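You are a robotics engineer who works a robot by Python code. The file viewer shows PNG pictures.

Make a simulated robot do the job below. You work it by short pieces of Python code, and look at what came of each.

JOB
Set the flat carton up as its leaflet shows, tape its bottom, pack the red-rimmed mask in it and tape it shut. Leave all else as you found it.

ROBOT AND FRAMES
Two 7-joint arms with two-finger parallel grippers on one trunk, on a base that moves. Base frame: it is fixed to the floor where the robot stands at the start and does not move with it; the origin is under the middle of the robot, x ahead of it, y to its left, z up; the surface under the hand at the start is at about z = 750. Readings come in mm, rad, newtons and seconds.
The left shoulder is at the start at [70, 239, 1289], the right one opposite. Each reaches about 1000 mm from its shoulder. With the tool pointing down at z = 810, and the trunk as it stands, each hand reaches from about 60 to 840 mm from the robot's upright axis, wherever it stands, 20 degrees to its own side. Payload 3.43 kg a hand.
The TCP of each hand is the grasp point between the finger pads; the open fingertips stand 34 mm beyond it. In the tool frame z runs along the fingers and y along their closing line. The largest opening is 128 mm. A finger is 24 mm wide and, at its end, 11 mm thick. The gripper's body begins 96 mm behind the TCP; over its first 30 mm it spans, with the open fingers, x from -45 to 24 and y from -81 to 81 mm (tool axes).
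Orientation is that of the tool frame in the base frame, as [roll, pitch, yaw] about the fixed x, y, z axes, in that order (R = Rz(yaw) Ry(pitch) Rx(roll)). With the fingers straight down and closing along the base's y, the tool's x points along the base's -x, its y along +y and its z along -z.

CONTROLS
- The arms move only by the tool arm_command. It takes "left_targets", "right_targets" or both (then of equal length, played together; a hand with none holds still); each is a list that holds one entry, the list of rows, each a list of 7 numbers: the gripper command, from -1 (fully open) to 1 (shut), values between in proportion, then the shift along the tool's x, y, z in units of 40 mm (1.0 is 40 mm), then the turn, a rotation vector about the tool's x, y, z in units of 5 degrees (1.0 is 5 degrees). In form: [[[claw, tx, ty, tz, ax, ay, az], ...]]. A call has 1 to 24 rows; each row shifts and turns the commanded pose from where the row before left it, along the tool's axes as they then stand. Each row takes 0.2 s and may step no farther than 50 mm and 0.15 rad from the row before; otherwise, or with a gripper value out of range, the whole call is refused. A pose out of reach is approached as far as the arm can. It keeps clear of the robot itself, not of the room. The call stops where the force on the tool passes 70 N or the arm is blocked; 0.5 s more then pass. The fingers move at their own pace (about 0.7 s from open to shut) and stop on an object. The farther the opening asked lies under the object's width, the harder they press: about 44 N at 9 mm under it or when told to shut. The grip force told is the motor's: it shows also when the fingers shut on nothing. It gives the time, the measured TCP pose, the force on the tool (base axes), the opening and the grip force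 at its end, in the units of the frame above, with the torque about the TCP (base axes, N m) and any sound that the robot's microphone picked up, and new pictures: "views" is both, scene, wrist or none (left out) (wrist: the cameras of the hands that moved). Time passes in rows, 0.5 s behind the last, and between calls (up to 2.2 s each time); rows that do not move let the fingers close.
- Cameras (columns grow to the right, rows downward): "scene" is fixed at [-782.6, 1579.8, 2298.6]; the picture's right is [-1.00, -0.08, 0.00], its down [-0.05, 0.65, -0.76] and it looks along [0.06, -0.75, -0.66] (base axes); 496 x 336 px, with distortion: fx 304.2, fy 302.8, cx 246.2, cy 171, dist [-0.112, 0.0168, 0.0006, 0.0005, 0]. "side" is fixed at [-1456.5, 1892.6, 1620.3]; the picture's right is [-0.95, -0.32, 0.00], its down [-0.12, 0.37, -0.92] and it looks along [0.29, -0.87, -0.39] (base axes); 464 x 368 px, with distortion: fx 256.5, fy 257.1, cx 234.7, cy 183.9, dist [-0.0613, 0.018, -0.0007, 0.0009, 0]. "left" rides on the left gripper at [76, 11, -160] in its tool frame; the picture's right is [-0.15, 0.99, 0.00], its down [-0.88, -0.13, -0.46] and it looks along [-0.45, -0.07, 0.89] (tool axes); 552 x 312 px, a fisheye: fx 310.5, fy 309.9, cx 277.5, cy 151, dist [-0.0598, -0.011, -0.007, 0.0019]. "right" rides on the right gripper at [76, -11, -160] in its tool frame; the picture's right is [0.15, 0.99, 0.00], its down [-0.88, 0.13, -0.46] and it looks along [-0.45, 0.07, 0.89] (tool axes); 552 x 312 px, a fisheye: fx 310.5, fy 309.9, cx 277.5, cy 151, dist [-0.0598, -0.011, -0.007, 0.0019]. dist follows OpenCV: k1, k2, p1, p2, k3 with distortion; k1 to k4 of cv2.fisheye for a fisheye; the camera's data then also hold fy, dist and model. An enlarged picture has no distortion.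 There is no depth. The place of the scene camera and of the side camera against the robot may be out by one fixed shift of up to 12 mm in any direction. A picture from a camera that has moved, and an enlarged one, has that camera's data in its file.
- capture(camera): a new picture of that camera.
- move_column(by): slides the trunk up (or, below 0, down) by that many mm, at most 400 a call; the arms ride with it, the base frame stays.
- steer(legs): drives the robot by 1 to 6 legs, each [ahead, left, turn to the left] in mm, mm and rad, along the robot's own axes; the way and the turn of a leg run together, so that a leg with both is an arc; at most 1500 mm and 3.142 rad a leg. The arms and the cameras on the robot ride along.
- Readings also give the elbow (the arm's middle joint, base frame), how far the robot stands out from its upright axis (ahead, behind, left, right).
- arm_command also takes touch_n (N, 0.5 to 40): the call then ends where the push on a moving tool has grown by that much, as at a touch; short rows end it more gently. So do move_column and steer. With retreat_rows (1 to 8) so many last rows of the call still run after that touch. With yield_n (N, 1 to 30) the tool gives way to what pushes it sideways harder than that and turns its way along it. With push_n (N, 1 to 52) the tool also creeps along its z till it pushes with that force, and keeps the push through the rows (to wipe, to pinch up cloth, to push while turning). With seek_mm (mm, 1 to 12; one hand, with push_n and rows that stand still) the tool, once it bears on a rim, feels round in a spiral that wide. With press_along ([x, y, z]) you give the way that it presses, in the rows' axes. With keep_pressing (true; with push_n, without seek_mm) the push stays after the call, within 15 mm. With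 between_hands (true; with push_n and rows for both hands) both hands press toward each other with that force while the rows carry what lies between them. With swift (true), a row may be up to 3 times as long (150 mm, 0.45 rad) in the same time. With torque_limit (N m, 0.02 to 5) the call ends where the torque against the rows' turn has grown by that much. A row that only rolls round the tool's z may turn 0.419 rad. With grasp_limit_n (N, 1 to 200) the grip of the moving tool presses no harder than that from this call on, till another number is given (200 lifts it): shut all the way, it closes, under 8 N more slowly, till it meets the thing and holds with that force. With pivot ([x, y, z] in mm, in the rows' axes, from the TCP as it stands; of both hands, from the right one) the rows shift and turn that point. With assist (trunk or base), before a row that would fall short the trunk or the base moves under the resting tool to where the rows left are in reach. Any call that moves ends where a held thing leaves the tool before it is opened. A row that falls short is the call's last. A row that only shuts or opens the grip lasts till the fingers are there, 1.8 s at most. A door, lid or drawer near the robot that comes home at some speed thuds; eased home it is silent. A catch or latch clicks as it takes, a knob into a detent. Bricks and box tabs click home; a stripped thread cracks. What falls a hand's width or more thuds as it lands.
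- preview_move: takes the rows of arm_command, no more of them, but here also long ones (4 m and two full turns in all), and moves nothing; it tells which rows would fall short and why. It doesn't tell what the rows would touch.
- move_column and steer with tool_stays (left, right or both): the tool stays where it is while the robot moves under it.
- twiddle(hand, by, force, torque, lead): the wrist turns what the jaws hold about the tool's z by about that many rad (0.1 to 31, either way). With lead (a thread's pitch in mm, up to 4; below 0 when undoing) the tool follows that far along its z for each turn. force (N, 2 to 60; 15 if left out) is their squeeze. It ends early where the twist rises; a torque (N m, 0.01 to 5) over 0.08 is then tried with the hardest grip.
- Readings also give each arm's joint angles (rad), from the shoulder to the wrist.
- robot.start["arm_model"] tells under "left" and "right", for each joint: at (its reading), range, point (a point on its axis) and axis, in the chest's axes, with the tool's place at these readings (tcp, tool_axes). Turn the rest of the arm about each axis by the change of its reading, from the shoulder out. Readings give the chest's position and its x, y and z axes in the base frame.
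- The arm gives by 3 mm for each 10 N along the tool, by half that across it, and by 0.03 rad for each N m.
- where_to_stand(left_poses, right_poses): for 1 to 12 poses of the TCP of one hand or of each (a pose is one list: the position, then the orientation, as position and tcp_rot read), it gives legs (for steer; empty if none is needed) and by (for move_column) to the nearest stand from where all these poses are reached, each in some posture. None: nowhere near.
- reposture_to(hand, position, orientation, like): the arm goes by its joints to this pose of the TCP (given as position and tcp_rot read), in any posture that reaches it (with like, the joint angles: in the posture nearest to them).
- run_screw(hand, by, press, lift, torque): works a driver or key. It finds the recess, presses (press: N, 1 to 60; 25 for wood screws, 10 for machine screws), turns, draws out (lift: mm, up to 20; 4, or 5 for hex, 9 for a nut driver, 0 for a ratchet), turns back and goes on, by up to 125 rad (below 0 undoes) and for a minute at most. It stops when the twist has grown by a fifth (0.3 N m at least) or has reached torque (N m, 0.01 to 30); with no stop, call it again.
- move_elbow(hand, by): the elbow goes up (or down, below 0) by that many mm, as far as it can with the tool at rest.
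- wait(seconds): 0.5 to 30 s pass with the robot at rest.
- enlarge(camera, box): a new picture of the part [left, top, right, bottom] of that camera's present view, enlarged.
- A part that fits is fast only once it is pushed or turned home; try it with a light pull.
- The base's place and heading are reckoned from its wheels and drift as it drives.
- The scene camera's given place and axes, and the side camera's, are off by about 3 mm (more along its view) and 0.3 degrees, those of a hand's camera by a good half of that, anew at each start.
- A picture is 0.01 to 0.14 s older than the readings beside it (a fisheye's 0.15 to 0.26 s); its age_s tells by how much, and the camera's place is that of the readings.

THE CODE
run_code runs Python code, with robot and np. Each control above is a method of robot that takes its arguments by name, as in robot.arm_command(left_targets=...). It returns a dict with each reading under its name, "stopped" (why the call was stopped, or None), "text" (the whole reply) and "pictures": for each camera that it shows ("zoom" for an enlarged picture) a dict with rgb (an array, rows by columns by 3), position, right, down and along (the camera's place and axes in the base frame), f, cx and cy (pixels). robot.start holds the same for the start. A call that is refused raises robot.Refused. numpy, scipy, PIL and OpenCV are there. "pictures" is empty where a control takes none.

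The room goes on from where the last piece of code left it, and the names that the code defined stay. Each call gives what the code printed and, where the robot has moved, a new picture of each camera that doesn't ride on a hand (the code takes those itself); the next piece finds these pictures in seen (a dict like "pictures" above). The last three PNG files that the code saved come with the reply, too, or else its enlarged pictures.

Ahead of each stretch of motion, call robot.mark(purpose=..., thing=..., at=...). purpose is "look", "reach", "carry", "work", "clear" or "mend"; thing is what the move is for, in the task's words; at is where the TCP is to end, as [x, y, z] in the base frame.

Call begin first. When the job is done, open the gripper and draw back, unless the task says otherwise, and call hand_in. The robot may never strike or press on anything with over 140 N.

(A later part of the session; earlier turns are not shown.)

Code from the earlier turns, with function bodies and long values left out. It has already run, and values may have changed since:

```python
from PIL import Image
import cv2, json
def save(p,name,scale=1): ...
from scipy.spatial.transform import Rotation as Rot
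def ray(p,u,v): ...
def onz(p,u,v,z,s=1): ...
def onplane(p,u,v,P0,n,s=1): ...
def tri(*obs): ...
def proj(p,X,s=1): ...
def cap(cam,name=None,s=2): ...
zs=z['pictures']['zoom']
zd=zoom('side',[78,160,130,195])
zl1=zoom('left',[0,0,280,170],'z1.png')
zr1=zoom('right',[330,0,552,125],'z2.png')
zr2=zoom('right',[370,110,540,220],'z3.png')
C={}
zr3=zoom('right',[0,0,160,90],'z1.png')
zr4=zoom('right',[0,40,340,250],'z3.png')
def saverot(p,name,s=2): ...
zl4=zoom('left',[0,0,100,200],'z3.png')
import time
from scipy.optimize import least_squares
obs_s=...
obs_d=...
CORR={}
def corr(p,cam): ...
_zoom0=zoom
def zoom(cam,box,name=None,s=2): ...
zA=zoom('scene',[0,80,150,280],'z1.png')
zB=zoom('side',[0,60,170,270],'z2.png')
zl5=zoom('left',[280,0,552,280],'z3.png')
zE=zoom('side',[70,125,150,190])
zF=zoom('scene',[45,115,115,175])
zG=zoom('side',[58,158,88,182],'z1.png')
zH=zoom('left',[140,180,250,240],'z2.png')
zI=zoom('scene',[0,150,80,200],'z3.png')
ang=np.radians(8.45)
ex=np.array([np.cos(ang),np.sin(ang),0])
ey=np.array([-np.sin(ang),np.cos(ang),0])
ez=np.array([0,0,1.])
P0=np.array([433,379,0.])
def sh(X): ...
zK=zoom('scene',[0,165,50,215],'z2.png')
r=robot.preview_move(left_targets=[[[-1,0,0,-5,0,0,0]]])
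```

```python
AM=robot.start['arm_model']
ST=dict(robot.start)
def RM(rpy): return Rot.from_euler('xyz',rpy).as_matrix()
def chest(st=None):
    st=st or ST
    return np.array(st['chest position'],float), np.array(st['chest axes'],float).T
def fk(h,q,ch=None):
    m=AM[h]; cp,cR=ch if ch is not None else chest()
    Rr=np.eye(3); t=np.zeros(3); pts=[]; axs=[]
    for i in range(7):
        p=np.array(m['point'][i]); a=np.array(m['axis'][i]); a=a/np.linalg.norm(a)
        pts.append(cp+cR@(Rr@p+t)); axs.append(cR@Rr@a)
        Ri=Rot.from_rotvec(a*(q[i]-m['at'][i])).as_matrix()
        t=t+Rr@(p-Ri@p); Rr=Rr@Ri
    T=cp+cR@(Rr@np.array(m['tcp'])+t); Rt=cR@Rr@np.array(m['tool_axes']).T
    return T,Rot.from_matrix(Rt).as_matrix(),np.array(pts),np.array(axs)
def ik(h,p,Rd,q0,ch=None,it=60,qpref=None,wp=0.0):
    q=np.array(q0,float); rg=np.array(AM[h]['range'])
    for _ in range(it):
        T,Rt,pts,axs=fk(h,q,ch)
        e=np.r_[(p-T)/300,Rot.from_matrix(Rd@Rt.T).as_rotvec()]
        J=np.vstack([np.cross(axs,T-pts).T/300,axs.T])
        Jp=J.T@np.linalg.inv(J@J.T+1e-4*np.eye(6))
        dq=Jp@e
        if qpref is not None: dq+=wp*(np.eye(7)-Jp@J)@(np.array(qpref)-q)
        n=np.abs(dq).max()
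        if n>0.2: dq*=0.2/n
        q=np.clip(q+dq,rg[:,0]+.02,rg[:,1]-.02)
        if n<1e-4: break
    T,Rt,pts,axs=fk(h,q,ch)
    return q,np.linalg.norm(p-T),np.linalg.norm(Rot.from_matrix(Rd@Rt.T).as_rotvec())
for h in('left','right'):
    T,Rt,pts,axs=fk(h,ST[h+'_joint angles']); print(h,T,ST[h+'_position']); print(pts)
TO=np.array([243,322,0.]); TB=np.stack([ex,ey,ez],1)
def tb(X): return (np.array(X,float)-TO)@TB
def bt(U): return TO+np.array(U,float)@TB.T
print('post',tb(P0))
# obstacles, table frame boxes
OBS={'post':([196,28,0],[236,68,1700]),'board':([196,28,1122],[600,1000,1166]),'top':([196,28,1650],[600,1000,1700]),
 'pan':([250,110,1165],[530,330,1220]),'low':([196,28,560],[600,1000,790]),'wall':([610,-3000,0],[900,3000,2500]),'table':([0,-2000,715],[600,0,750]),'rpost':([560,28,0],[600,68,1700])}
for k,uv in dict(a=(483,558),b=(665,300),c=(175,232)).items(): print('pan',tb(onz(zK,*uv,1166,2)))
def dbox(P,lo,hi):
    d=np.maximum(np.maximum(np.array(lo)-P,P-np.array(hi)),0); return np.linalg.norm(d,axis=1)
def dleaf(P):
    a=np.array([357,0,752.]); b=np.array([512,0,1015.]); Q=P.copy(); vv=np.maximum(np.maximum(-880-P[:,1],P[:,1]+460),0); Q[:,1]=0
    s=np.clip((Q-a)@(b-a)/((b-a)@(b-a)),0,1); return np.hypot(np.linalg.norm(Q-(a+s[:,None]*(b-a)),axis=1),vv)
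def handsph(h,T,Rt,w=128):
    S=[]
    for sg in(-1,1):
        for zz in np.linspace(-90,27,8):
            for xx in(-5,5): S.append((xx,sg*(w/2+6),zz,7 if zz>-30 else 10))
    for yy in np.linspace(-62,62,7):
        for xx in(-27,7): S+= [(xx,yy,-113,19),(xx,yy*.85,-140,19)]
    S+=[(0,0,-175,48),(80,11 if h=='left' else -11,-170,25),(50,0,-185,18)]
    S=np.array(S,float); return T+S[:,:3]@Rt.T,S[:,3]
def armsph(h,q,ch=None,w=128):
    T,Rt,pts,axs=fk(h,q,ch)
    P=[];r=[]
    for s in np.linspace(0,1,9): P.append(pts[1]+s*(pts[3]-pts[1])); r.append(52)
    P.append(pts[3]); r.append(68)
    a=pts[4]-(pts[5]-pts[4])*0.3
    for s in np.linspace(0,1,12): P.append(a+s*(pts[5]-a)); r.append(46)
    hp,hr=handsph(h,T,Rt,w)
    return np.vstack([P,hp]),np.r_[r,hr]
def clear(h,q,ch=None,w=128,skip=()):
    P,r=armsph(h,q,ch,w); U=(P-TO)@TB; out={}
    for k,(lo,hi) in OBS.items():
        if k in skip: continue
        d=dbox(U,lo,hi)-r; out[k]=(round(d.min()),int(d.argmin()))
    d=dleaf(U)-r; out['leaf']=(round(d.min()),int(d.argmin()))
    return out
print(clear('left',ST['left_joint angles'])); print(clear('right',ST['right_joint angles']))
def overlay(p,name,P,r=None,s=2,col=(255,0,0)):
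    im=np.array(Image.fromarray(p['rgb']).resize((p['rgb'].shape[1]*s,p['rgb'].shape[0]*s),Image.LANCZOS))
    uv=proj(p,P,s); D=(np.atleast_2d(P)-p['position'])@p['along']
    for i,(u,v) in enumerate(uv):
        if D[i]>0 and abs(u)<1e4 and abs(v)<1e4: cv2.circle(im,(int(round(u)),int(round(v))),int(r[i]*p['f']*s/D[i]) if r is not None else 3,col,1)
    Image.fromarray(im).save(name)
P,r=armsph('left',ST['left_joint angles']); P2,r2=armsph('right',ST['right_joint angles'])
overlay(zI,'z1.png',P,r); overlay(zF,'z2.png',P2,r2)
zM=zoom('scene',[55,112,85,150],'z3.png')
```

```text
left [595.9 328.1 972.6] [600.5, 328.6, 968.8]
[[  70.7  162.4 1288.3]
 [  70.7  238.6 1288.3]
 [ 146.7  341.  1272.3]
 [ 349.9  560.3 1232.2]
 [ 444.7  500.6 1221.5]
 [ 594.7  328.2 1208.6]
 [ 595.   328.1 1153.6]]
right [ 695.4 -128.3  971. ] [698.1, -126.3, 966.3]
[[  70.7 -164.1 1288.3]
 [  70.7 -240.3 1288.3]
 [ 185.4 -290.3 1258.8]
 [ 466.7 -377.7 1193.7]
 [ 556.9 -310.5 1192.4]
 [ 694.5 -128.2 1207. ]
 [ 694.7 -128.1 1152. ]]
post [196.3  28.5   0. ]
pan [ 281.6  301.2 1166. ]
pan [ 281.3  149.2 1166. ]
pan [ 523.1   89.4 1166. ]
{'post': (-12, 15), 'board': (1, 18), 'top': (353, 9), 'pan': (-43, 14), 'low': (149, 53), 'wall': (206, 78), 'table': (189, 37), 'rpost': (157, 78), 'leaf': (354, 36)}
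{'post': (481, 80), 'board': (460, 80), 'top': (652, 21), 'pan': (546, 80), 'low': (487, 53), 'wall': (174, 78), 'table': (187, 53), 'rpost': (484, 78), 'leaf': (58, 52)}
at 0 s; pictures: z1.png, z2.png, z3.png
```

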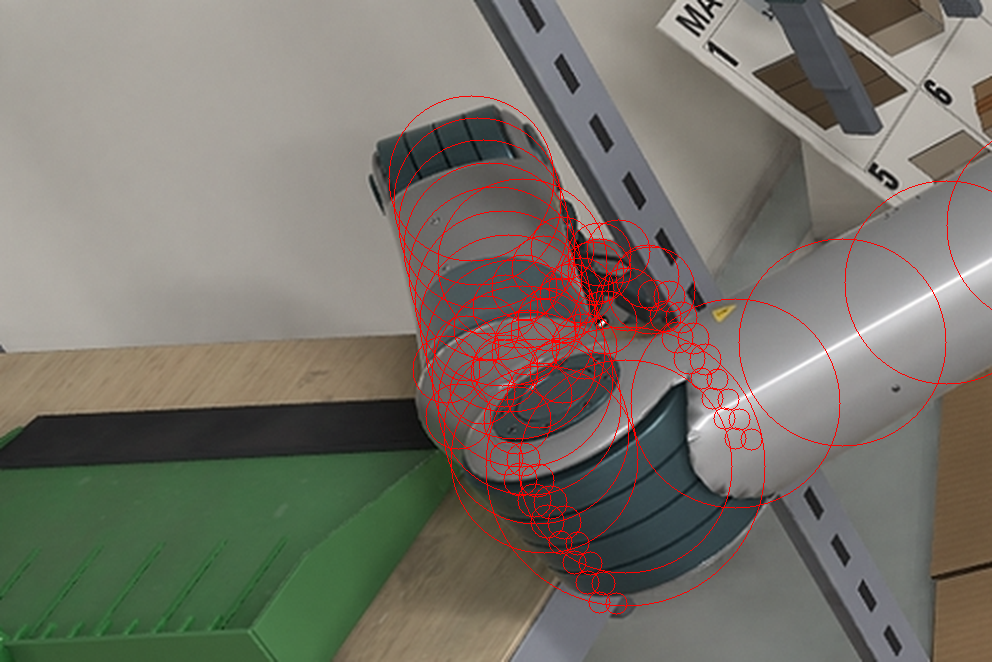

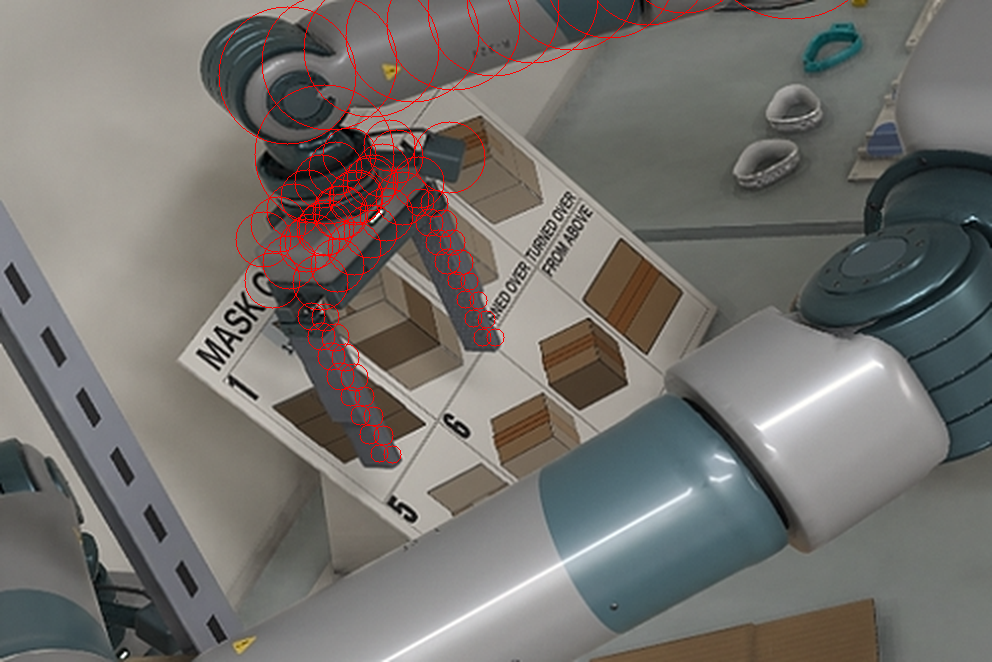

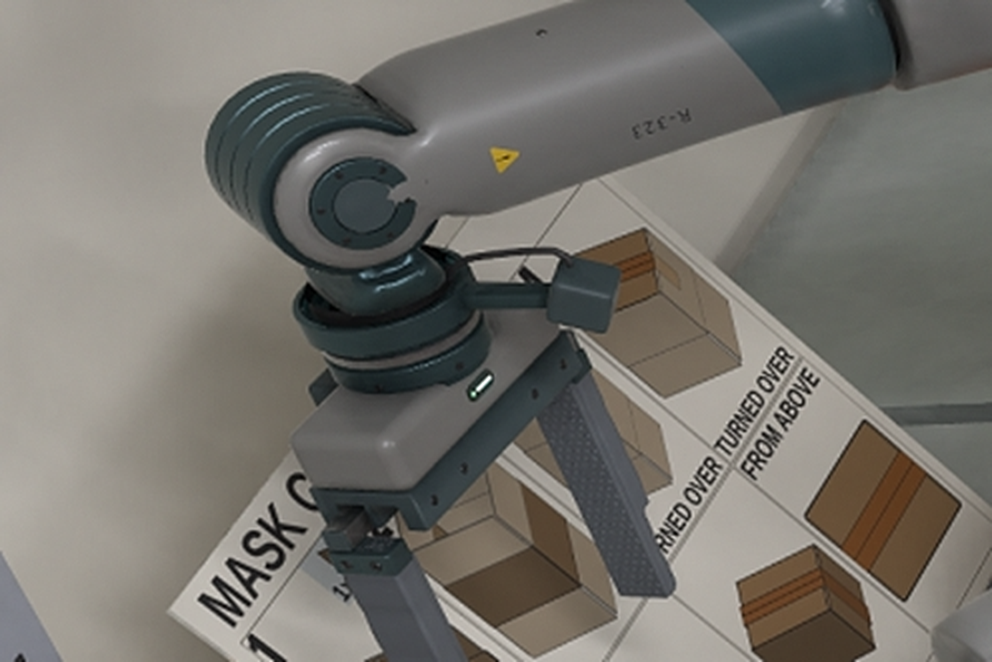

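```python
zT=zoom('side',[120,145,152,170])
print('hub',tri((zT,341,240,2),(zr3,494,647,2)))
print('roller top',tri((zT,572,178,2),(zr3,148,513,2)))
print('handle end top near',tri((zT,272,408,2),(zr3,895,415,2),(zl1,130,866,2)))
print('handle end top far',tri((zT,226,405,2),(zr3,915,478,2),(zl1,70,872,2)))
print('handle end bottom far',tri((zT,234,480,2),(zr3,948,524,2)))
print('handle front top near',tri((zT,385,317,2),(zr3,606,503,2)))
print('plate corner far',tri((zl1,165,1006,2),(zr3,773,695,2)))
print('plate corner near',onz(zT,400,425,752,2))
def rect(p,x0,x1,y0,y1,z,name,k=4):
    xs=np.arange(x1,x0,-1/k); ys=np.arange(y1,y0,-1/k)
    X,Y=np.meshgrid(xs,ys,indexing='ij'); P=np.stack([X.ravel(),Y.ravel(),np.full(X.size,z)],1)
    uv=proj(p,P).astype(np.float32).reshape(X.shape+(2,))
    im=cv2.remap(p['rgb'],uv[...,0],uv[...,1],cv2.INTER_CUBIC)
    im=np.clip(im.astype(float)*1.5,0,255).astype(np.uint8)
    for x in range(int(np.ceil(x0/50)*50),int(x1),50):
        r=int((x1-x)*k); cv2.line(im,(0,r),(12,r),(255,255,0),1); cv2.putText(im,str(x),(14,r+4),0,0.45,(255,255,0),1)
    for y in range(int(np.ceil(y0/50)*50),int(y1),50):
        c=int((y1-y)*k); cv2.line(im,(c,0),(c,12),(255,255,0),1); cv2.putText(im,str(y),(c-16,26),0,0.45,(255,255,0),1)
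    Image.fromarray(im).save(name)
rect(zr3,430,640,-640,-260,806,'z1.png',3)
rect(zr3,430,640,-700,-300,753,'z2.png',3)
print('mask buckle L',tri((zG,219,361,2),(zr2,647,655,2)), tri((zG,311,349,2),(zr2,622,602,2)))
print('mask rim near',tri((zH,548,500,2),(zr2,560,505,2)))
rect(zr2,660,880,60,340,812,'z3.png',3)
```

```text
hub (array([ 564.9, -451.2,  812. ]), [0.5179687726910341, 0.517968772690883])
roller top (array([ 543. , -569.2,  809.1]), [0.5378489607686212, 0.5378489607686237])
handle end top near (array([ 469.4, -287.2,  788.9]), [9.001101167956252, 4.2171097092516865, 12.342304689281079])
handle end top far (array([ 479.8, -280.2,  800.1]), [2.3421067944768517, 6.996620951336252, 8.477251444324613])
handle end bottom far (array([ 486. , -281.1,  769.4]), [0.08219099344613762, 0.08219099344598604])
handle front top near (array([ 509.9, -404.7,  797. ]), [1.173478489354018, 1.1734784893538994])
plate corner far (array([ 559.3, -363.7,  774.4]), [2.4440855474902476, 2.444085547490484])
plate corner near [ 511.7 -406.8  752. ]
mask buckle L (array([803.5, 235.6, 813.6]), [0.016371291666608275, 0.016371291666635222]) (array([785.3, 216.9, 812.9]), [0.8251971484724479, 0.8251971484722462])
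mask rim near (array([755.9, 183.8, 804.9]), [0.08779857086905675, 0.08779857086903001])
at 0 s; pictures: z1.png, z2.png, z3.png
```

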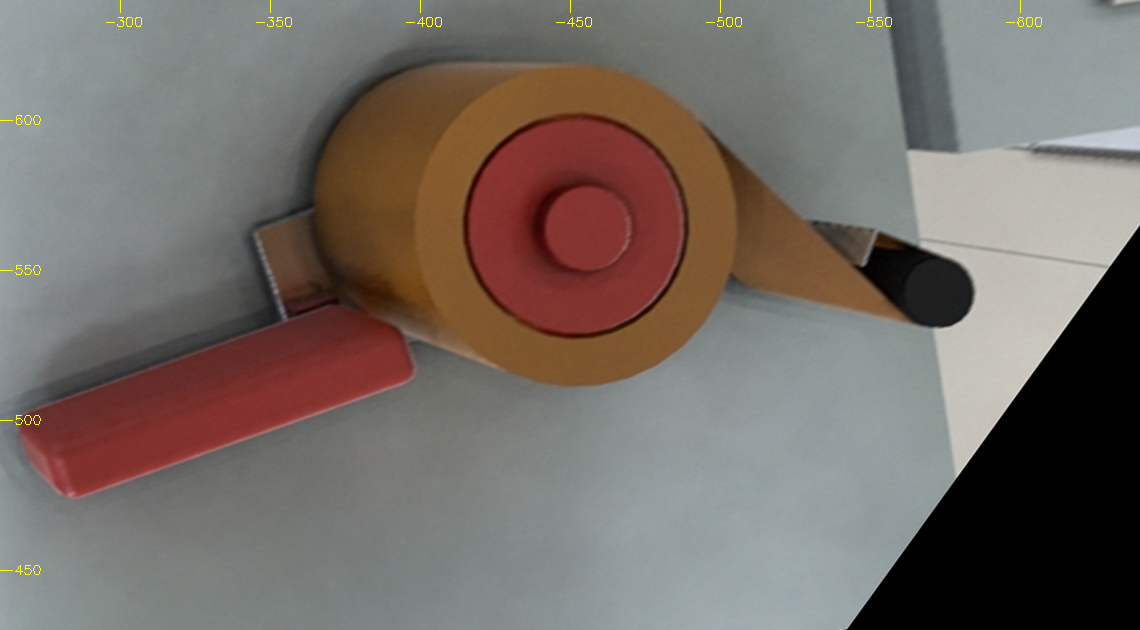

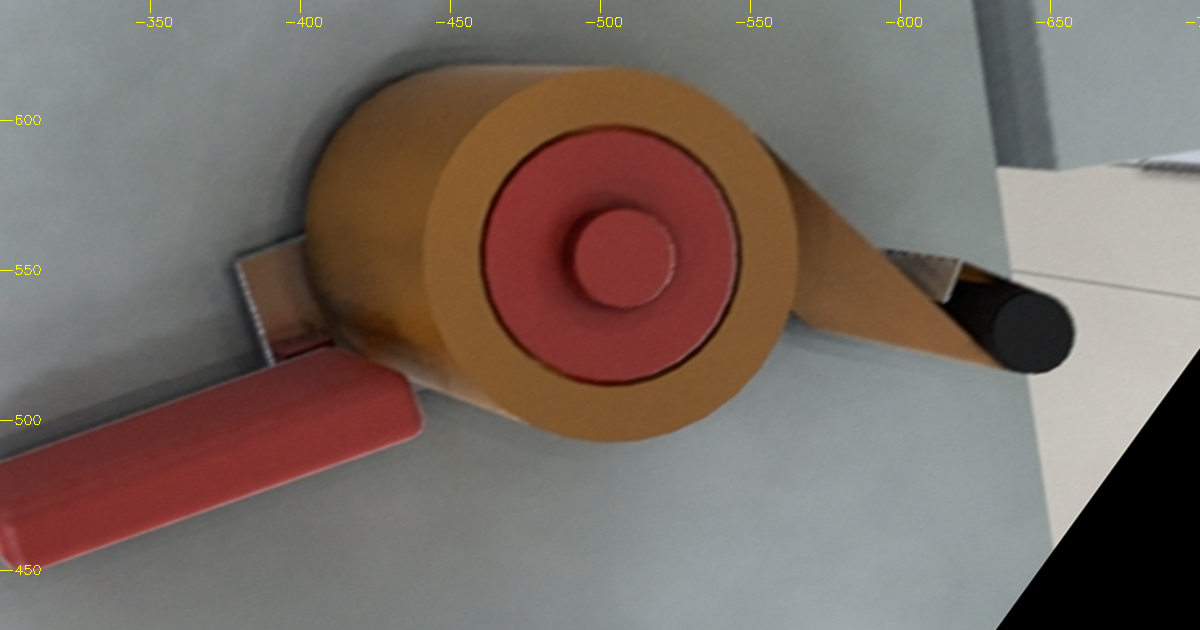

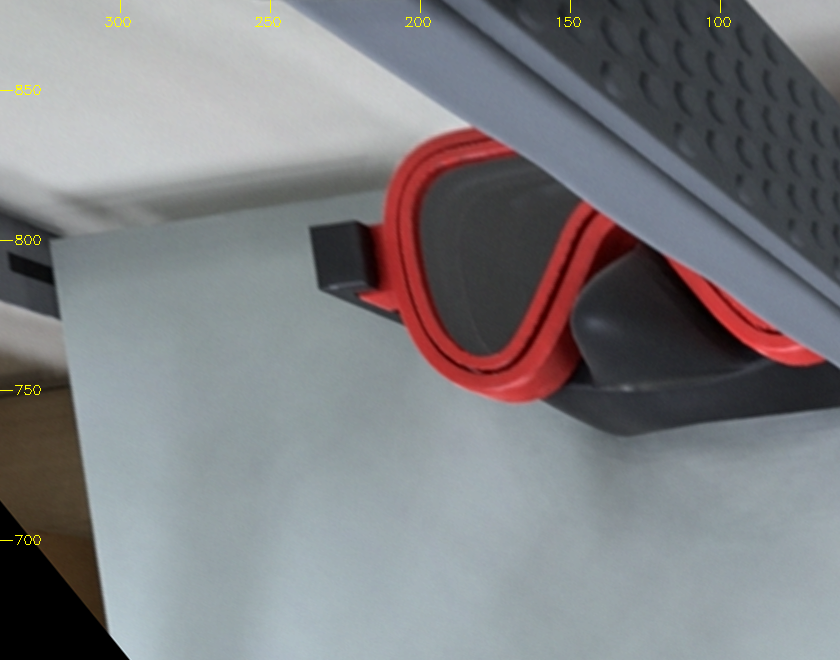

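```python
CMD={}; GR={'left':-1.0,'right':-1.0}
def upd(r):
    for k,v in r.items():
        if k not in('pictures','text'): ST[k]=v
def pose(h): return np.array(ST[h+'_position'],float),RM(ST[h+'_tcp_rot'])
def gw(w): return float(np.clip(1-2*w/128,-1,1))
def unit(v): v=np.array(v,float); return v/np.linalg.norm(v)
def RZX(z,x):
    z=unit(z); x=np.array(x,float); x=unit(x-(x@z)*z); return np.stack([x,np.cross(z,x),z],1)
def rv(a,deg): return Rot.from_rotvec(unit(a)*np.radians(deg)).as_matrix()
def slerp(A,B,s): return Rot.from_rotvec(Rot.from_matrix(B@A.T).as_rotvec()*s).as_matrix()@A
def angle(A,B): return np.linalg.norm(Rot.from_matrix(B@A.T).as_rotvec())
def dense(paths,starts,v=40,w=0.13):
    n=max(len(x) for x in paths.values()); out={h:[] for h in paths}; cur={h:(starts[h][0],starts[h][1],GR[h]) for h in paths}
    for i in range(n):
        tg={}
        for h,x in paths.items():
            wp=x[min(i,len(x)-1)]
            if wp is None: wp=cur[h]
            tg[h]=(np.array(wp[0],float) if wp[0] is not None else cur[h][0], wp[1] if len(wp)>1 and wp[1] is not None else cur[h][1], wp[2] if len(wp)>2 and wp[2] is not None else cur[h][2])
        vi=v[min(i,len(v)-1)] if isinstance(v,(list,tuple)) else v
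        m=max(1,max(int(np.ceil(max(np.linalg.norm(tg[h][0]-cur[h][0])/vi,angle(cur[h][1],tg[h][1])/w)-1e-6)) for h in paths))
        for h in paths:
            for k in range(1,m+1):
                s=k/m; out[h].append((cur[h][0]+s*(tg[h][0]-cur[h][0]),slerp(cur[h][1],tg[h][1],s),cur[h][2]+s*(tg[h][2]-cur[h][2])))
            cur[h]=tg[h]
    return out
def torows(seq,start):
    p,Rm=start; rows=[]
    for (p2,R2,g) in seq:
        rows.append([float(np.clip(g,-1,1))]+[float(x) for x in Rm.T@(p2-p)/40]+[float(x) for x in Rot.from_matrix(Rm.T@R2).as_rotvec()/np.radians(5)]); p,Rm=p2,R2
    return rows
def show(r=None,hs=('left','right')):
    if r is not None:
        ex_={k:v for k,v in r.items() if k not in robot.start and k!='pictures'}
        print('t',ST['clock'],'stopped:',r.get('stopped'),ex_ if ex_ else '')
    for h in hs:
        p,Rm=pose(h); print(' ',h,p,'z',np.round(Rm[:,2],2).tolist(),'x',np.round(Rm[:,0],2).tolist(),'F',ST[h+'_contact_force'],'T',ST[h+'_torque'],'w',ST[h+'_gripper_width'],ST[h+'_finger_force'],'elb',ST[h+'_elbow'],'q',np.round(ST[h+'_joint angles'],2).tolist())
def go(left=None,right=None,v=40,w=0.13,base='meas',hold=0,preview=False,quiet=False,**kw):
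    paths={h:x for h,x in(('left',left),('right',right)) if x}
    starts={h:(CMD[h] if (base=='cmd' or base==h) and h in CMD else pose(h)) for h in paths}
    D=dense(paths,starts,v,w)
    for h in D: D[h]+=[D[h][-1]]*hold
    rows={h:torows(D[h],starts[h]) for h in D}; n=len(next(iter(rows.values())))
    if preview:
        if n>24:
            k=int(np.ceil(n/24)); rows={h:torows(D[h][::-1][::k][::-1],starts[h]) for h in D}
        print(n,'rows:',robot.preview_move(**{h+'_targets':[rows[h]] for h in rows})['text']); return D
    nc=int(np.ceil(n/24)); per=int(np.ceil(n/nc))
    for i in range(0,n,per):
        r=robot.arm_command(**{h+'_targets':[rows[h][i:i+per]] for h in rows},**kw); upd(r)
        for h in rows:
            j=min(i+per,n)-1; GR[h]=D[h][j][2]; CMD[h]=(D[h][j][0],D[h][j][1]) if not r['stopped'] else pose(h)
        if r['stopped']: break
    if not quiet: show(r,list(paths))
    return r
def sim(h,seq,q0=None,ch=None,every=1,skip=(),verbose=True,w=None):
    q=np.array(q0 if q0 is not None else ST[h+'_joint angles'],float); Q=[]
    for i,(p,Rm,g) in enumerate(seq):
        q,e1,e2=ik(h,p,Rm,q,ch); Q.append(q)
        if verbose and (i%every==0 or i==len(seq)-1):
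            c=clear(h,q,ch,(1-g)*64,skip); m=sorted(c.items(),key=lambda t:t[1][0])[:3]
            print(i,p,'err %.0f %.2f'%(e1,e2),'elb',fk(h,q,ch)[2][3],np.round(q,2).tolist(),m)
    return Q
def atwrist(W,Rm): return np.array(W,float)+Rm[:,2]*236
OBS['pan']=([280,85,1165],[530,305,1218]); OBS['post']=([196,28,0],[236,33,1700]); OBS['post2']=([196,28,0],[201,68,1700])
pL,RL=pose('left'); qL=np.array(ST['left_joint angles']); WL=pL-RL[:,2]*236
a6=fk('left',qL)[3][5]; print(a6,WL)
RA=rv(a6,-30)@RL; print(RA[:,2])
A=[(atwrist(WL+np.array([6,6,10])*s,slerp(RL,RA,s)),slerp(RL,RA,s),gw(128-58*s)) for s in np.linspace(0.2,1,5)]
QA=sim('left',A)
ch0=chest(); ch1=(ch0[0]+[0,0,160],ch0[1])
print('raised',clear('left',QA[-1],ch1,70))
Rv=lambda yaw: rv(ez,yaw)@RZX([0,0,-1],[-1,0,0])
B=[(atwrist([605,350,1460],RA),RA),(atwrist([590,400,1520],slerp(RA,Rv(-20),.5)),slerp(RA,Rv(-20),.5)),([545,480,1285],Rv(-35)),([470,540,1285],Rv(-60)),([360,540,1280],Rv(-80)),([290,480,1240],Rv(-90))]
D=dense({'left':B},{'left':(A[-1][0]+[0,0,160],RA)})['left']; D=[(p,Rm,gw(70)) for p,Rm,g in D]
QB=sim('left',D,QA[-1],ch1)
```

```text
[0.8 0.7 0. ] [ 600.5  329.2 1204.8]
[ 0.3 -0.4 -0.9]
0 [617.9 311.2 972.1] err 0 0.00 elb [ 351.9  557.6 1226.5] [1.34, 0.91, -1.46, 1.75, -1.72, 1.42, -2.31] [('pan', (-32, 15)), ('board', (-1, 18)), ('post', (11, 16))]
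1 [635.1 294.  978.1] err 0 0.00 elb [ 351.3  557.3 1222.6] [1.32, 0.91, -1.43, 1.75, -1.72, 1.33, -2.32] [('pan', (-32, 15)), ('board', (-1, 18)), ('post', (12, 16))]
2 [651.9 277.2 986.5] err 0 0.00 elb [ 350.9  556.9 1218.6] [1.31, 0.91, -1.4, 1.74, -1.72, 1.25, -2.32] [('pan', (-33, 15)), ('board', (-1, 18)), ('post', (12, 16))]
3 [668.2 261.  997.4] err 0 0.00 elb [ 350.4  556.3 1214.5] [1.29, 0.91, -1.36, 1.74, -1.72, 1.16, -2.33] [('pan', (-33, 15)), ('board', (-2, 11)), ('post', (13, 16))]
4 [ 683.8  245.5 1010.6] err 0 0.00 elb [ 350.   555.7 1210.4] [1.27, 0.9, -1.33, 1.73, -1.72, 1.08, -2.35] [('pan', (-33, 15)), ('board', (-6, 10)), ('post', (14, 16))]
raised {'post': (14, 16), 'board': (81, 80), 'top': (217, 9), 'pan': (104, 80), 'low': (362, 53), 'wall': (158, 52), 'table': (373, 53), 'rpost': (125, 78), 'post2': (22, 14), 'leaf': (313, 36)}
0 [ 683.3  250.5 1199. ] err 0 0.00 elb [ 349.2  559.3 1383.2] [1.31, 0.92, -1.32, 1.74, -1.68, 1.12, -2.35] [('post', (17, 16)), ('post2', (25, 14)), ('board', (101, 80))]
1 [ 682.8  255.4 1227.4] err 0 0.00 elb [ 348.6  562.1 1395.9] [1.35, 0.93, -1.3, 1.75, -1.65, 1.16, -2.35] [('post', (20, 16)), ('post2', (28, 15)), ('pan', (119, 80))]
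2 [ 682.3  260.3 1255.8] err 0 0.00 elb [ 348.3  564.1 1408.4] [1.39, 0.93, -1.28, 1.75, -1.61, 1.21, -2.35] [('post', (22, 16)), ('post2', (30, 15)), ('rpost', (118, 78))]
3 [ 663.5  290.2 1268. ] err 0 0.00 elb [ 338.5  573.7 1422.1] [1.44, 0.97, -1.29, 1.75, -1.56, 1.32, -2.44] [('post', (28, 17)), ('post2', (34, 15)), ('board', (105, 53))]
4 [ 644.7  320.1 1280.1] err 0 0.00 elb [ 328.9  581.8 1434.4] [1.48, 1.0, -1.3, 1.74, -1.52, 1.43, -2.52] [('post', (34, 17)), ('post2', (39, 16)), ('board', (90, 53))]
5 [ 625.9  350.  1292.2] err 0 0.00 elb [ 319.5  588.9 1445.4] [1.53, 1.03, -1.31, 1.74, -1.5, 1.54, -2.61] [('post', (32, 83)), ('post2', (43, 16)), ('pan', (83, 53))]
6 [ 605.7  382.5 1290.4] err 0 0.00 elb [ 302.9  600.2 1448.1] [1.54, 1.07, -1.32, 1.74, -1.49, 1.6, -2.75] [('post', (44, 83)), ('post2', (49, 17)), ('pan', (53, 53))]
7 [ 585.5  415.  1288.6] err 0 0.00 elb [ 285.8  610.6 1450.3] [1.54, 1.12, -1.33, 1.75, -1.49, 1.66, -2.9] [('pan', (34, 53)), ('post', (55, 19)), ('post2', (55, 17))]
8 [ 565.2  447.5 1286.8] err 0 0.06 elb [ 269.   619.8 1446.8] [1.52, 1.16, -1.3, 1.76, -1.51, 1.74, -2.98] [('pan', (33, 53)), ('post', (39, 56)), ('post2', (61, 18))]
9 [ 545.  480. 1285.] err 0 0.20 elb [ 251.4  628.4 1442.5] [1.48, 1.21, -1.26, 1.78, -1.55, 1.8, -2.98] [('pan', (33, 53)), ('post', (37, 56)), ('post2', (63, 56))]
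10 [ 526.2  495.  1285. ] err 0 0.33 elb [ 230.6  637.3 1438.7] [1.44, 1.26, -1.2, 1.81, -1.55, 1.82, -2.98] [('pan', (33, 37)), ('post', (38, 56)), ('post2', (49, 56))]
11 [ 507.5  510.  1285. ] err 0 0.46 elb [ 209.2  645.2 1436.5] [1.39, 1.31, -1.15, 1.84, -1.55, 1.82, -2.98] [('pan', (33, 53)), ('post2', (40, 56)), ('post', (47, 56))]
12 [ 488.8  525.  1285. ] err 0 0.60 elb [ 187.   652.1 1436.1] [1.34, 1.37, -1.09, 1.87, -1.54, 1.82, -2.98] [('pan', (33, 53)), ('post2', (39, 56)), ('post', (53, 54))]
13 [ 470.  540. 1285.] err 0 0.74 elb [ 164.   657.9 1438. ] [1.28, 1.42, -1.04, 1.89, -1.53, 1.82, -2.98] [('pan', (33, 52)), ('post2', (46, 56)), ('post', (65, 54))]
14 [ 433.3  540.  1283.3] err 0 0.84 elb [ 127.3  664.5 1446.6] [1.23, 1.51, -1.0, 1.99, -1.5, 1.78, -2.98] [('post2', (35, 54)), ('pan', (46, 52)), ('post', (68, 54))]
15 [ 396.7  540.  1281.7] err 0 0.95 elb [  88.9  667.8 1459.4] [1.24, 1.6, -1.04, 2.08, -1.46, 1.73, -2.98] [('post2', (41, 54)), ('pan', (74, 52)), ('post', (75, 54))]
16 [ 360.  540. 1280.] err 0 1.07 elb [  50.9  667.5 1464.9] [1.37, 1.69, -1.18, 2.17, -1.44, 1.71, -2.98] [('post2', (63, 54)), ('board', (84, 52)), ('post', (92, 54))]
17 [ 336.7  520.  1266.7] err 0 1.06 elb [  35.3  666.7 1457.3] [1.52, 1.73, -1.35, 2.27, -1.45, 1.7, -2.98] [('post2', (76, 54)), ('board', (81, 52)), ('post', (98, 54))]
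18 [ 313.3  500.  1253.3] err 0 1.06 elb [  21.6  665.5 1445.4] [1.67, 1.76, -1.51, 2.37, -1.47, 1.69, -2.98] [('board', (88, 52)), ('post2', (92, 62)), ('post', (112, 55))]
19 [ 290.  480. 1240.] err 0 1.05 elb [   9.5  663.6 1430.9] [1.8, 1.8, -1.66, 2.46, -1.49, 1.7, -2.98] [('board', (101, 52)), ('post2', (102, 82)), ('post', (124, 82))]
at 0 s; pictures: none, as the robot has not moved
```

```python
def jpath(h,qa,qb,n=8,ch=None,w=128,verbose=True,skip=()):
    worst=[]
    for s in np.linspace(0,1,n+1)[1:]:
        q=np.array(qa)+s*(np.array(qb)-np.array(qa)); c=clear(h,q,ch,w,skip); m=sorted(c.items(),key=lambda t:t[1][0])[:3]
        T,Rt,pts,_=fk(h,q,ch); worst.append(m[0][1][0])
        if verbose: print('%.2f'%s,T,'z',np.round(Rt[:,2],2).tolist(),'wr',pts[5],'elb',pts[3],m)
    return worst
OBS['pan']=([280,85,1165],[530,190,1185]); OBS['pan2']=([280,190,1165],[530,305,1218])
q1=qL+np.array([0.07,0.02,-0.02,0,0,-0.6,0.15])
jpath('left',qL,q1,5); print()
def ikel(h,p,Rm,el,q0,ch=None):
    rg=np.array(AM[h]['range'])
    def f(q):
        T,Rt,pts,_=fk(h,q,ch); return np.r_[T-p,300*Rot.from_matrix(Rm@Rt.T).as_rotvec(),0.02*(pts[3]-el)]
    s=least_squares(f,np.clip(q0,rg[:,0]+.03,rg[:,1]-.03),bounds=(rg[:,0]+.02,rg[:,1]-.02)); return s.x
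R2=rv(a6,-15)@Rv(20); q2=ikel('left',atwrist([590,405,1505],R2),R2,[300,600,1400],q1); print(np.round(q2,2).tolist()); jpath('left',q1,q2,8); print()
q3=ikel('left',np.array([330,560,1265]),Rv(20),[60,660,1330],q2); print(np.round(q3,2).tolist()); jpath('left',q2,q3,10)
```

```text
0.20 [617.6 309.6 980.5] z [0.09, -0.09, -0.99] wr [ 595.2  330.2 1214.6] elb [ 349.4  561.5 1236.2] [('pan', (-6, 16)), ('board', (7, 18)), ('post', (9, 16))]
0.40 [638.9 291.6 992.1] z [0.18, -0.17, -0.97] wr [ 595.7  332.3 1220.5] elb [ 348.8  562.6 1240.2] [('pan', (-2, 16)), ('post', (10, 16)), ('board', (12, 18))]
0.60 [ 659.5  274.2 1007.2] z [0.27, -0.25, -0.93] wr [ 596.   334.3 1226.5] elb [ 348.2  563.7 1244.2] [('pan', (3, 16)), ('post', (11, 16)), ('board', (18, 18))]
0.80 [ 679.   257.7 1025.8] z [0.35, -0.33, -0.88] wr [ 596.3  336.4 1232.4] elb [ 347.5  564.8 1248.2] [('pan', (7, 16)), ('post', (13, 16)), ('post2', (22, 15))]
1.00 [ 697.1  242.4 1047.7] z [0.43, -0.41, -0.81] wr [ 596.5  338.5 1238.4] elb [ 346.7  565.9 1252.1] [('pan', (12, 16)), ('post', (14, 17)), ('post2', (23, 15))]

[2.03, 0.97, -1.66, 1.59, -1.25, 1.59, -2.14]
0.12 [ 698.8  259.9 1072. ] z [0.4, -0.36, -0.84] wr [ 603.6  346.  1270.1] elb [ 347.6  566.8 1272.1] [('post', (21, 16)), ('post2', (28, 15)), ('board', (29, 79))]
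0.25 [ 697.5  276.7 1098. ] z [0.38, -0.33, -0.87] wr [ 608.6  353.7 1302.6] elb [ 347.   567.7 1292. ] [('board', (20, 78)), ('post', (26, 16)), ('post2', (33, 15))]
0.38 [ 693.3  292.7 1125.5] z [0.35, -0.29, -0.89] wr [ 611.4  361.7 1335.8] elb [ 344.9  568.6 1311.7] [('board', (21, 38)), ('post', (31, 17)), ('post2', (36, 15))]
0.50 [ 686.2  307.8 1154.2] z [0.31, -0.26, -0.91] wr [ 611.8  370.  1369.4] elb [ 341.5  569.5 1331.2] [('board', (19, 44)), ('post', (34, 17)), ('post2', (38, 15))]
0.62 [ 676.2  321.9 1184. ] z [0.28, -0.24, -0.93] wr [ 610.   378.4 1403.3] elb [ 336.7  570.3 1350.2] [('board', (16, 48)), ('post', (36, 17)), ('post2', (39, 15))]
0.75 [ 663.5  335.1 1214.5] z [0.24, -0.22, -0.94] wr [ 605.7  387.1 1437.3] elb [ 330.5  571.2 1368.8] [('board', (10, 52)), ('post', (37, 17)), ('post2', (40, 15))]
0.88 [ 648.1  347.4 1245.6] z [0.21, -0.21, -0.96] wr [ 599.   395.9 1471.3] elb [ 323.   572.1 1386.9] [('board', (28, 53)), ('post', (38, 17)), ('post2', (40, 15))]
1.00 [ 630.1  358.9 1277. ] z [0.17, -0.2, -0.97] wr [ 589.9  405.  1505. ] elb [ 314.3  573.  1404.2] [('post', (27, 83)), ('post2', (38, 16)), ('pan', (59, 52))]

[0.85, 1.75, -0.32, 2.03, -1.2, 1.99, -2.35]
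0.10 [ 607.4  374.3 1256.4] z [0.13, -0.25, -0.96] wr [ 576.1  434.  1482.6] elb [ 299.6  592.9 1370.1] [('post', (11, 83)), ('pan', (31, 52)), ('board', (38, 53))]
0.20 [ 582.2  394.5 1240. ] z [0.11, -0.3, -0.95] wr [ 557.2  464.2 1464.1] elb [ 278.7  610.9 1340.6] [('pan', (2, 52)), ('post', (17, 83)), ('board', (19, 53))]
0.30 [ 554.6  418.1 1227.4] z [0.09, -0.32, -0.94] wr [ 533.5  493.8 1450. ] elb [ 252.5  626.9 1317. ] [('pan', (-7, 52)), ('board', (6, 52)), ('post2', (23, 83))]
0.40 [ 524.6  443.6 1218.8] z [0.08, -0.33, -0.94] wr [ 505.8  521.2 1440.9] elb [ 222.5  640.4 1300. ] [('pan', (-7, 52)), ('board', (-3, 52)), ('pan2', (25, 44))]
0.50 [ 492.5  469.5 1214.4] z [0.07, -0.32, -0.94] wr [ 475.   544.8 1437.4] elb [ 189.8  651.4 1290.4] [('board', (-7, 52)), ('pan', (12, 52)), ('pan2', (14, 44))]
0.60 [ 458.8  494.4 1214.7] z [0.07, -0.29, -0.95] wr [ 442.6  563.  1439.9] elb [ 156.2  659.7 1288.5] [('board', (-5, 52)), ('post', (27, 37)), ('pan', (30, 36))]
0.70 [ 424.5  516.9 1219.9] z [0.06, -0.24, -0.97] wr [ 410.2  574.5 1448.3] elb [ 123.1  665.  1294.3] [('board', (3, 52)), ('post2', (23, 37)), ('pan', (51, 36))]
0.80 [ 390.8  535.9 1230.2] z [0.05, -0.18, -0.98] wr [ 379.6  578.2 1462.1] elb [  92.2  667.3 1307.7] [('board', (30, 52)), ('post2', (42, 37)), ('post', (77, 37))]
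0.90 [ 358.8  550.5 1245.4] z [0.03, -0.1, -0.99] wr [ 352.3  573.4 1480.2] elb [  65.1  666.4 1327.9] [('board', (59, 36)), ('post2', (70, 36)), ('post', (103, 36))]
1.00 [ 330.  560. 1265.] z [0.0, -0.0, -1.0] wr [ 329.9  560.  1501. ] elb [  43.   662.3 1354.1] [('board', (84, 36)), ('post2', (87, 54)), ('post', (120, 54))]
at 0 s; pictures: none, as the robot has not moved
```

```python
def dvec(h,q,ch=None,w=128):
    P,r=armsph(h,q,ch,w); U=(P-TO)@TB
    return np.concatenate([dbox(U,*OBS[k])-r for k in('post','post2','board','top','pan','pan2','wall','rpost')])
d0=dvec('left',qL)
rgL=np.array(AM['left']['range'])
def cost(x):
    Qs=[qL]+list(x.reshape(3,7)); res=[]
    for j in range(3):
        n=(4,8,10)[j]
        for s in np.linspace(0,1,n+1)[1:]:
            q=Qs[j]+s*(Qs[j+1]-Qs[j]); d=dvec('left',q)
            lim=np.minimum(d0+s*22,45) if j==0 else (np.minimum(d0+22+s*40,45) if j==1 else 45)
            res.append(np.sqrt(np.sum(np.maximum(lim-d,0).reshape(8,-1)**2,axis=1)+1e-6))
        res.append((Qs[j+1]-Qs[j])*np.array([12,12,10,10,5,5,3]))
    T,Rt,pts,_=fk('left',Qs[3]); res.append([max(tb(T)[0]-90,0)*.5, max(tb(T)[1]-230,0)*.2]); res.append(8*(Rt[:,2]-[0.1,-0.2,-1]))
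    res.append(5*np.maximum(np.abs(x.reshape(3,7)[:,5])-1.8,0)*20)
    return np.concatenate([np.ravel(a) for a in res])
x0=np.r_[q1,q2,[1.8,1.6,-1.3,2.05,-1.3,1.7,-2.3]]
t0=time.time(); s=least_squares(cost,x0,bounds=(np.tile(rgL[:,0]+.05,3),np.tile(rgL[:,1]-.05,3)),max_nfev=25); print(time.time()-t0,s.cost)
QW=s.x.reshape(3,7); print(np.round(QW,2).tolist())
jpath('left',qL,QW[0],4); print(); jpath('left',QW[0],QW[1],8); print(); jpath('left',QW[1],QW[2],10)
```

```text
10.153723239898682 120.55685142053304
[[1.78, 0.93, -1.6, 1.63, -0.87, 0.54, -2.8], [1.9, 1.17, -1.44, 1.56, -1.09, 1.03, -2.72], [1.84, 1.85, -1.29, 1.97, -0.87, 1.81, -1.46]]
0.25 [ 631.3  267.8 1028.5] z [0.1, -0.29, -0.95] wr [ 607.7  337.3 1252.8] elb [ 353.9  560.6 1260.8] [('post', (18, 16)), ('pan', (25, 16)), ('board', (26, 80))]
0.50 [ 668.8  217.5 1108.6] z [0.22, -0.55, -0.81] wr [ 616.6  346.8 1299. ] elb [ 355.   560.8 1289.7] [('post', (26, 16)), ('post2', (34, 14)), ('pan2', (48, 12))]
0.75 [ 706.3  185.4 1208.6] z [0.36, -0.73, -0.58] wr [ 621.1  356.9 1346.6] elb [ 353.   561.1 1318.4] [('post', (32, 16)), ('post2', (38, 14)), ('pan2', (78, 12))]
1.00 [ 740.3  177.7 1321.2] z [0.51, -0.8, -0.31] wr [ 620.9  367.3 1395.2] elb [ 348.2  561.4 1346.8] [('post', (36, 16)), ('post2', (40, 14)), ('wall', (87, 52))]

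0.12 [ 737.1  201.3 1330.1] z [0.52, -0.79, -0.34] wr [ 615.2  387.  1410. ] elb [ 337.4  569.9 1349.2] [('post', (43, 17)), ('post2', (45, 15)), ('wall', (87, 52))]
0.25 [ 733.1  225.5 1338.5] z [0.53, -0.77, -0.36] wr [ 608.5  406.7 1424.4] elb [ 326.3  578.2 1351.3] [('post', (50, 17)), ('post2', (51, 15)), ('wall', (87, 52))]
0.38 [ 728.3  250.4 1346.5] z [0.54, -0.75, -0.39] wr [ 600.6  426.4 1438.4] elb [ 315.   586.1 1353. ] [('post2', (57, 16)), ('post', (58, 18)), ('rpost', (80, 78))]
0.50 [ 722.5  275.9 1354. ] z [0.55, -0.72, -0.42] wr [ 591.6  446.1 1452. ] elb [ 303.5  593.7 1354.3] [('post2', (64, 16)), ('post', (67, 18)), ('rpost', (77, 78))]
0.62 [ 715.8  301.9 1361. ] z [0.57, -0.69, -0.44] wr [ 581.5  465.8 1465. ] elb [ 291.7  601.  1355.2] [('post', (67, 83)), ('post2', (71, 17)), ('rpost', (82, 44))]
0.75 [ 708.1  328.4 1367.6] z [0.58, -0.67, -0.47] wr [ 570.3  485.3 1477.6] elb [ 279.7  607.9 1355.7] [('post', (64, 83)), ('rpost', (74, 48)), ('post2', (80, 17))]
0.88 [ 699.3  355.3 1373.7] z [0.6, -0.63, -0.49] wr [ 558.1  504.8 1489.6] elb [ 267.6  614.5 1355.8] [('rpost', (62, 52)), ('post', (67, 83)), ('post2', (88, 18))]
1.00 [ 689.3  382.5 1379.3] z [0.61, -0.6, -0.52] wr [ 544.9  524.1 1501. ] elb [ 255.3  620.8 1355.5] [('rpost', (61, 52)), ('post', (75, 83)), ('post2', (84, 83))]

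0.10 [ 656.7  404.5 1363.7] z [0.57, -0.6, -0.56] wr [ 520.9  545.6 1495.6] elb [ 230.3  633.3 1346.5] [('post2', (68, 83)), ('post', (76, 83)), ('rpost', (100, 52))]
0.20 [ 622.3  424.9 1348.5] z [0.54, -0.59, -0.6] wr [ 495.9  565.2 1490.1] elb [ 204.6  643.9 1337.6] [('post2', (63, 83)), ('post', (85, 56)), ('pan', (89, 53))]
0.30 [ 586.4  443.4 1333.8] z [0.49, -0.59, -0.64] wr [ 469.9  582.9 1484.5] elb [ 178.   652.7 1328.7] [('post2', (68, 83)), ('pan', (72, 53)), ('post', (82, 56))]
0.40 [ 549.1  460.2 1319.7] z [0.45, -0.59, -0.67] wr [ 443.1  598.6 1478.9] elb [ 150.9  659.5 1320. ] [('pan', (58, 53)), ('pan2', (66, 48)), ('board', (77, 53))]
0.50 [ 510.5  475.2 1306. ] z [0.4, -0.58, -0.71] wr [ 415.7  612.3 1473.2] elb [ 123.3  664.4 1311.5] [('pan2', (45, 50)), ('pan', (46, 52)), ('board', (64, 52))]
0.60 [ 470.9  488.5 1293. ] z [0.35, -0.57, -0.74] wr [ 387.7  623.9 1467.5] elb [  95.3  667.3 1303.2] [('board', (54, 52)), ('pan2', (58, 52)), ('post', (59, 37))]
0.70 [ 430.5  499.8 1280.7] z [0.3, -0.57, -0.77] wr [ 359.3  633.4 1461.8] elb [  67.2  668.2 1295.1] [('board', (49, 52)), ('post2', (56, 37)), ('post', (58, 37))]
0.80 [ 389.4  509.4 1269.1] z [0.25, -0.56, -0.79] wr [ 330.7  640.7 1456.2] elb [  38.9  667.1 1287.4] [('post2', (45, 37)), ('post', (73, 37)), ('board', (76, 52))]
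0.90 [ 347.7  517.1 1258.3] z [0.19, -0.55, -0.82] wr [ 302.1  646.  1450.7] elb [  10.7  664.  1280.1] [('post2', (57, 37)), ('board', (88, 36)), ('post', (92, 37))]
1.00 [ 305.7  523.  1248.3] z [0.14, -0.53, -0.83] wr [ 273.5  649.1 1445.2] elb [ -17.4  658.9 1273.1] [('board', (77, 36)), ('post2', (84, 37)), ('post', (116, 37))]
at 0 s; pictures: none, as the robot has not moved
```

```python
d=[dvec('left',qL+s*(QW[0]-qL)).reshape(8,-1).min(1) for s in np.linspace(0,.3,7)]; print(np.array(d))
def repost(h,q,purpose=None):
    T,Rt,_,_=fk(h,q); T0,R0,_,_=fk(h,ST[h+'_joint angles']); p,Rm=pose(h)
    r=robot.reposture_to(hand=h,position=[float(a) for a in T+(p-T0)],orientation=[float(a) for a in Rot.from_matrix(Rt).as_euler('xyz')],like=[float(a) for a in q]); upd(r); CMD[h]=pose(h); show(r,[h]); return r
robot.mark(purpose='reach',thing='flat carton (left hand first comes out from behind the shelf upright)',at=[745,178,1317])
r=repost('left',QW[0]); print(r['text'])
print(clear('left',ST['left_joint angles']))
zoom('scene',[0,90,130,220],'z1.png');
```

```text
[[  7.4  18.8   1.5 353.5 -10.4  23.4 205.8 156.6]
 [  9.7  20.7   6.6 347.7  -3.9  22.5 200.8 152.4]
 [ 11.9  22.5  11.2 341.9   3.   22.6 195.8 148.5]
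 [ 14.   24.2  16.2 336.1  10.2  23.4 190.8 145.1]
 [ 16.   25.8  21.  330.3  17.6  25.1 185.9 142.2]
 [ 17.9  27.3  26.2 324.6  25.2  27.5 181.  139.6]
 [ 19.8  28.7  31.5 318.8  32.7  30.6 176.1 137.5]]
t 3.1 stopped: None 
  left [ 743.9  177.2 1317.2] z [0.5, -0.81, -0.32] x [-0.78, -0.27, -0.56] F [-0.5, 0.4, 0.3] T [0.01, -0.03, 0.0] w 128.1 0.1 elb [350.4, 560.9, 1330.1] q [1.72, 0.92, -1.51, 1.64, -0.95, 0.57, -2.75]
clock: 3.1
left_position: [743.9, 177.2, 1317.2]
left_tcp_rot: [-1.962, 0.595, -2.812]
left_contact_force: [-0.5, 0.4, 0.3]
left_torque: [0.01, -0.03, 0.0]
left_gripper_width: 128.1
left_finger_force: 0.1
left_joint angles: [1.721, 0.925, -1.506, 1.637, -0.948, 0.571, -2.749]
left_elbow: [350.4, 560.9, 1330.1]
right_position: [698.4, -126.5, 966.4]
right_tcp_rot: [-3.14, -0.001, 3.141]
right_contact_force: [-0.4, -0.2, -0.2]
right_torque: [0.0, 0.0, 0.03]
right_gripper_width: 128.2
right_finger_force: 0.0
right_joint angles: [1.321, 0.4, -1.354, 1.356, -1.824, 1.634, -2.218]
right_elbow: [464.5, -374.8, 1192.3]
trunk travel left (down, up): [-769.0, 171.0]
robot x, y, heading: [-2.1, -3.8, 0.001]
stands out: [798.0, 299.0, 639.0, 457.0]
chest position: [5.7, 0.5, 1287.2]
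chest axes: [[1.0, 0.0, -0.0047], [0.0, 1.0, -0.0009], [0.0047, 0.0009, 1.0]]
{'post': (35, 16), 'board': (107, 9), 'top': (212, 21), 'pan': (130, 12), 'low': (477, 9), 'wall': (89, 52), 'table': (499, 53), 'rpost': (118, 79), 'post2': (40, 14), 'pan2': (100, 12), 'leaf': (342, 53)}
at 3 s; pictures: scene, side, z1.png
```

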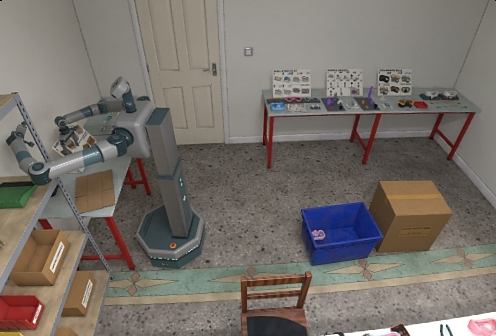

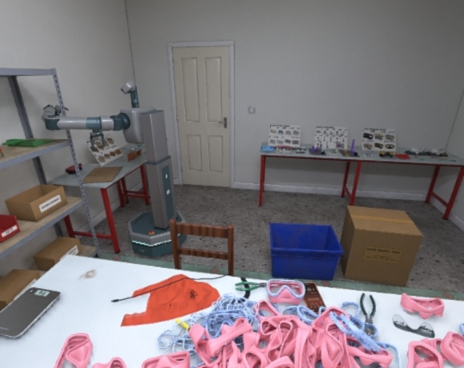

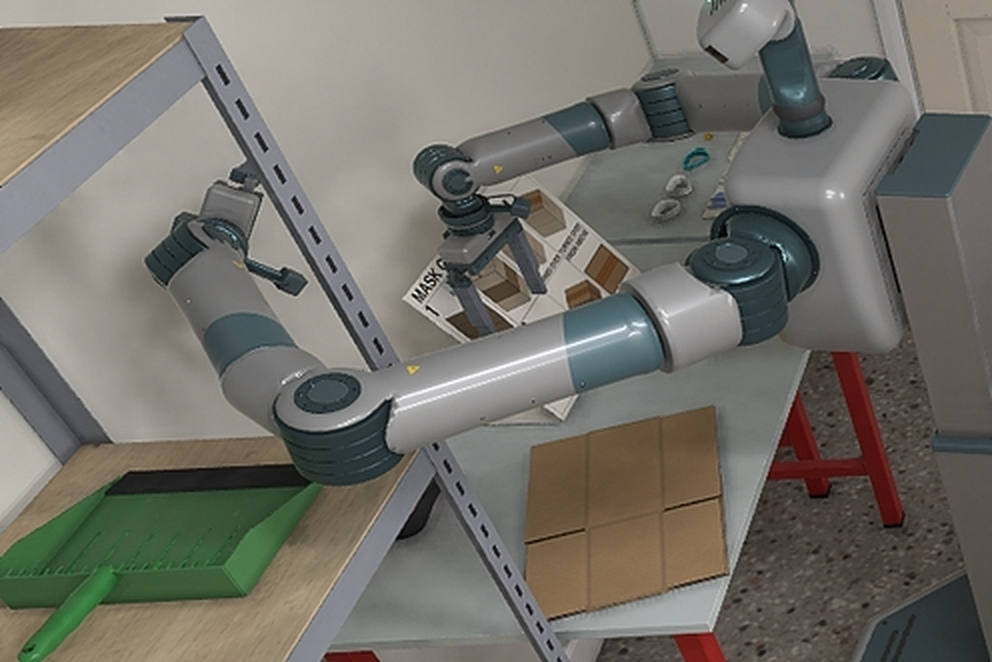

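```python
def fromq(h,q):
    T,Rt,_,_=fk(h,q); T0,_,_,_=fk(h,ST[h+'_joint angles']); return T+(pose(h)[0]-T0),Rt
path=[fromq('left',QW[0]+s*(QW[1]-QW[0]))+(gw(128-58*s),) for s in (0.33,0.67,1)]+[fromq('left',QW[1]+0.2*(QW[2]-QW[1]))+(gw(70),)]
D=go(left=path,preview=True)
robot.mark(purpose='reach',thing='flat carton (left hand first comes out from behind the shelf upright)',at=[305,523,1245])
r=go(left=path,v=42)
print(clear('left',ST['left_joint angles'],w=70)); print(CMD['left'][0])
```

```text
9 rows: every row is in reach
t 5.5 stopped: None {"left joints allow a turn about the tool's z of": [0.524, -5.76]}
  left [ 626.9  428.8 1342.6] z [0.54, -0.59, -0.6] x [-0.84, -0.42, -0.34] F [-0.2, -0.2, 0.1] T [0.03, -0.01, 0.0] w 70.3 0.1 elb [195.7, 645.6, 1347.4] q [2.0, 1.32, -1.56, 1.66, -1.01, 1.14, -2.48]
{'post': (84, 56), 'board': (127, 53), 'top': (116, 21), 'pan': (112, 53), 'low': (503, 53), 'wall': (196, 52), 'table': (518, 1), 'rpost': (146, 52), 'post2': (63, 83), 'pan2': (133, 80), 'leaf': (581, 37)}
[ 626.7  425.5 1343.8]
at 5 s; pictures: scene, side
```

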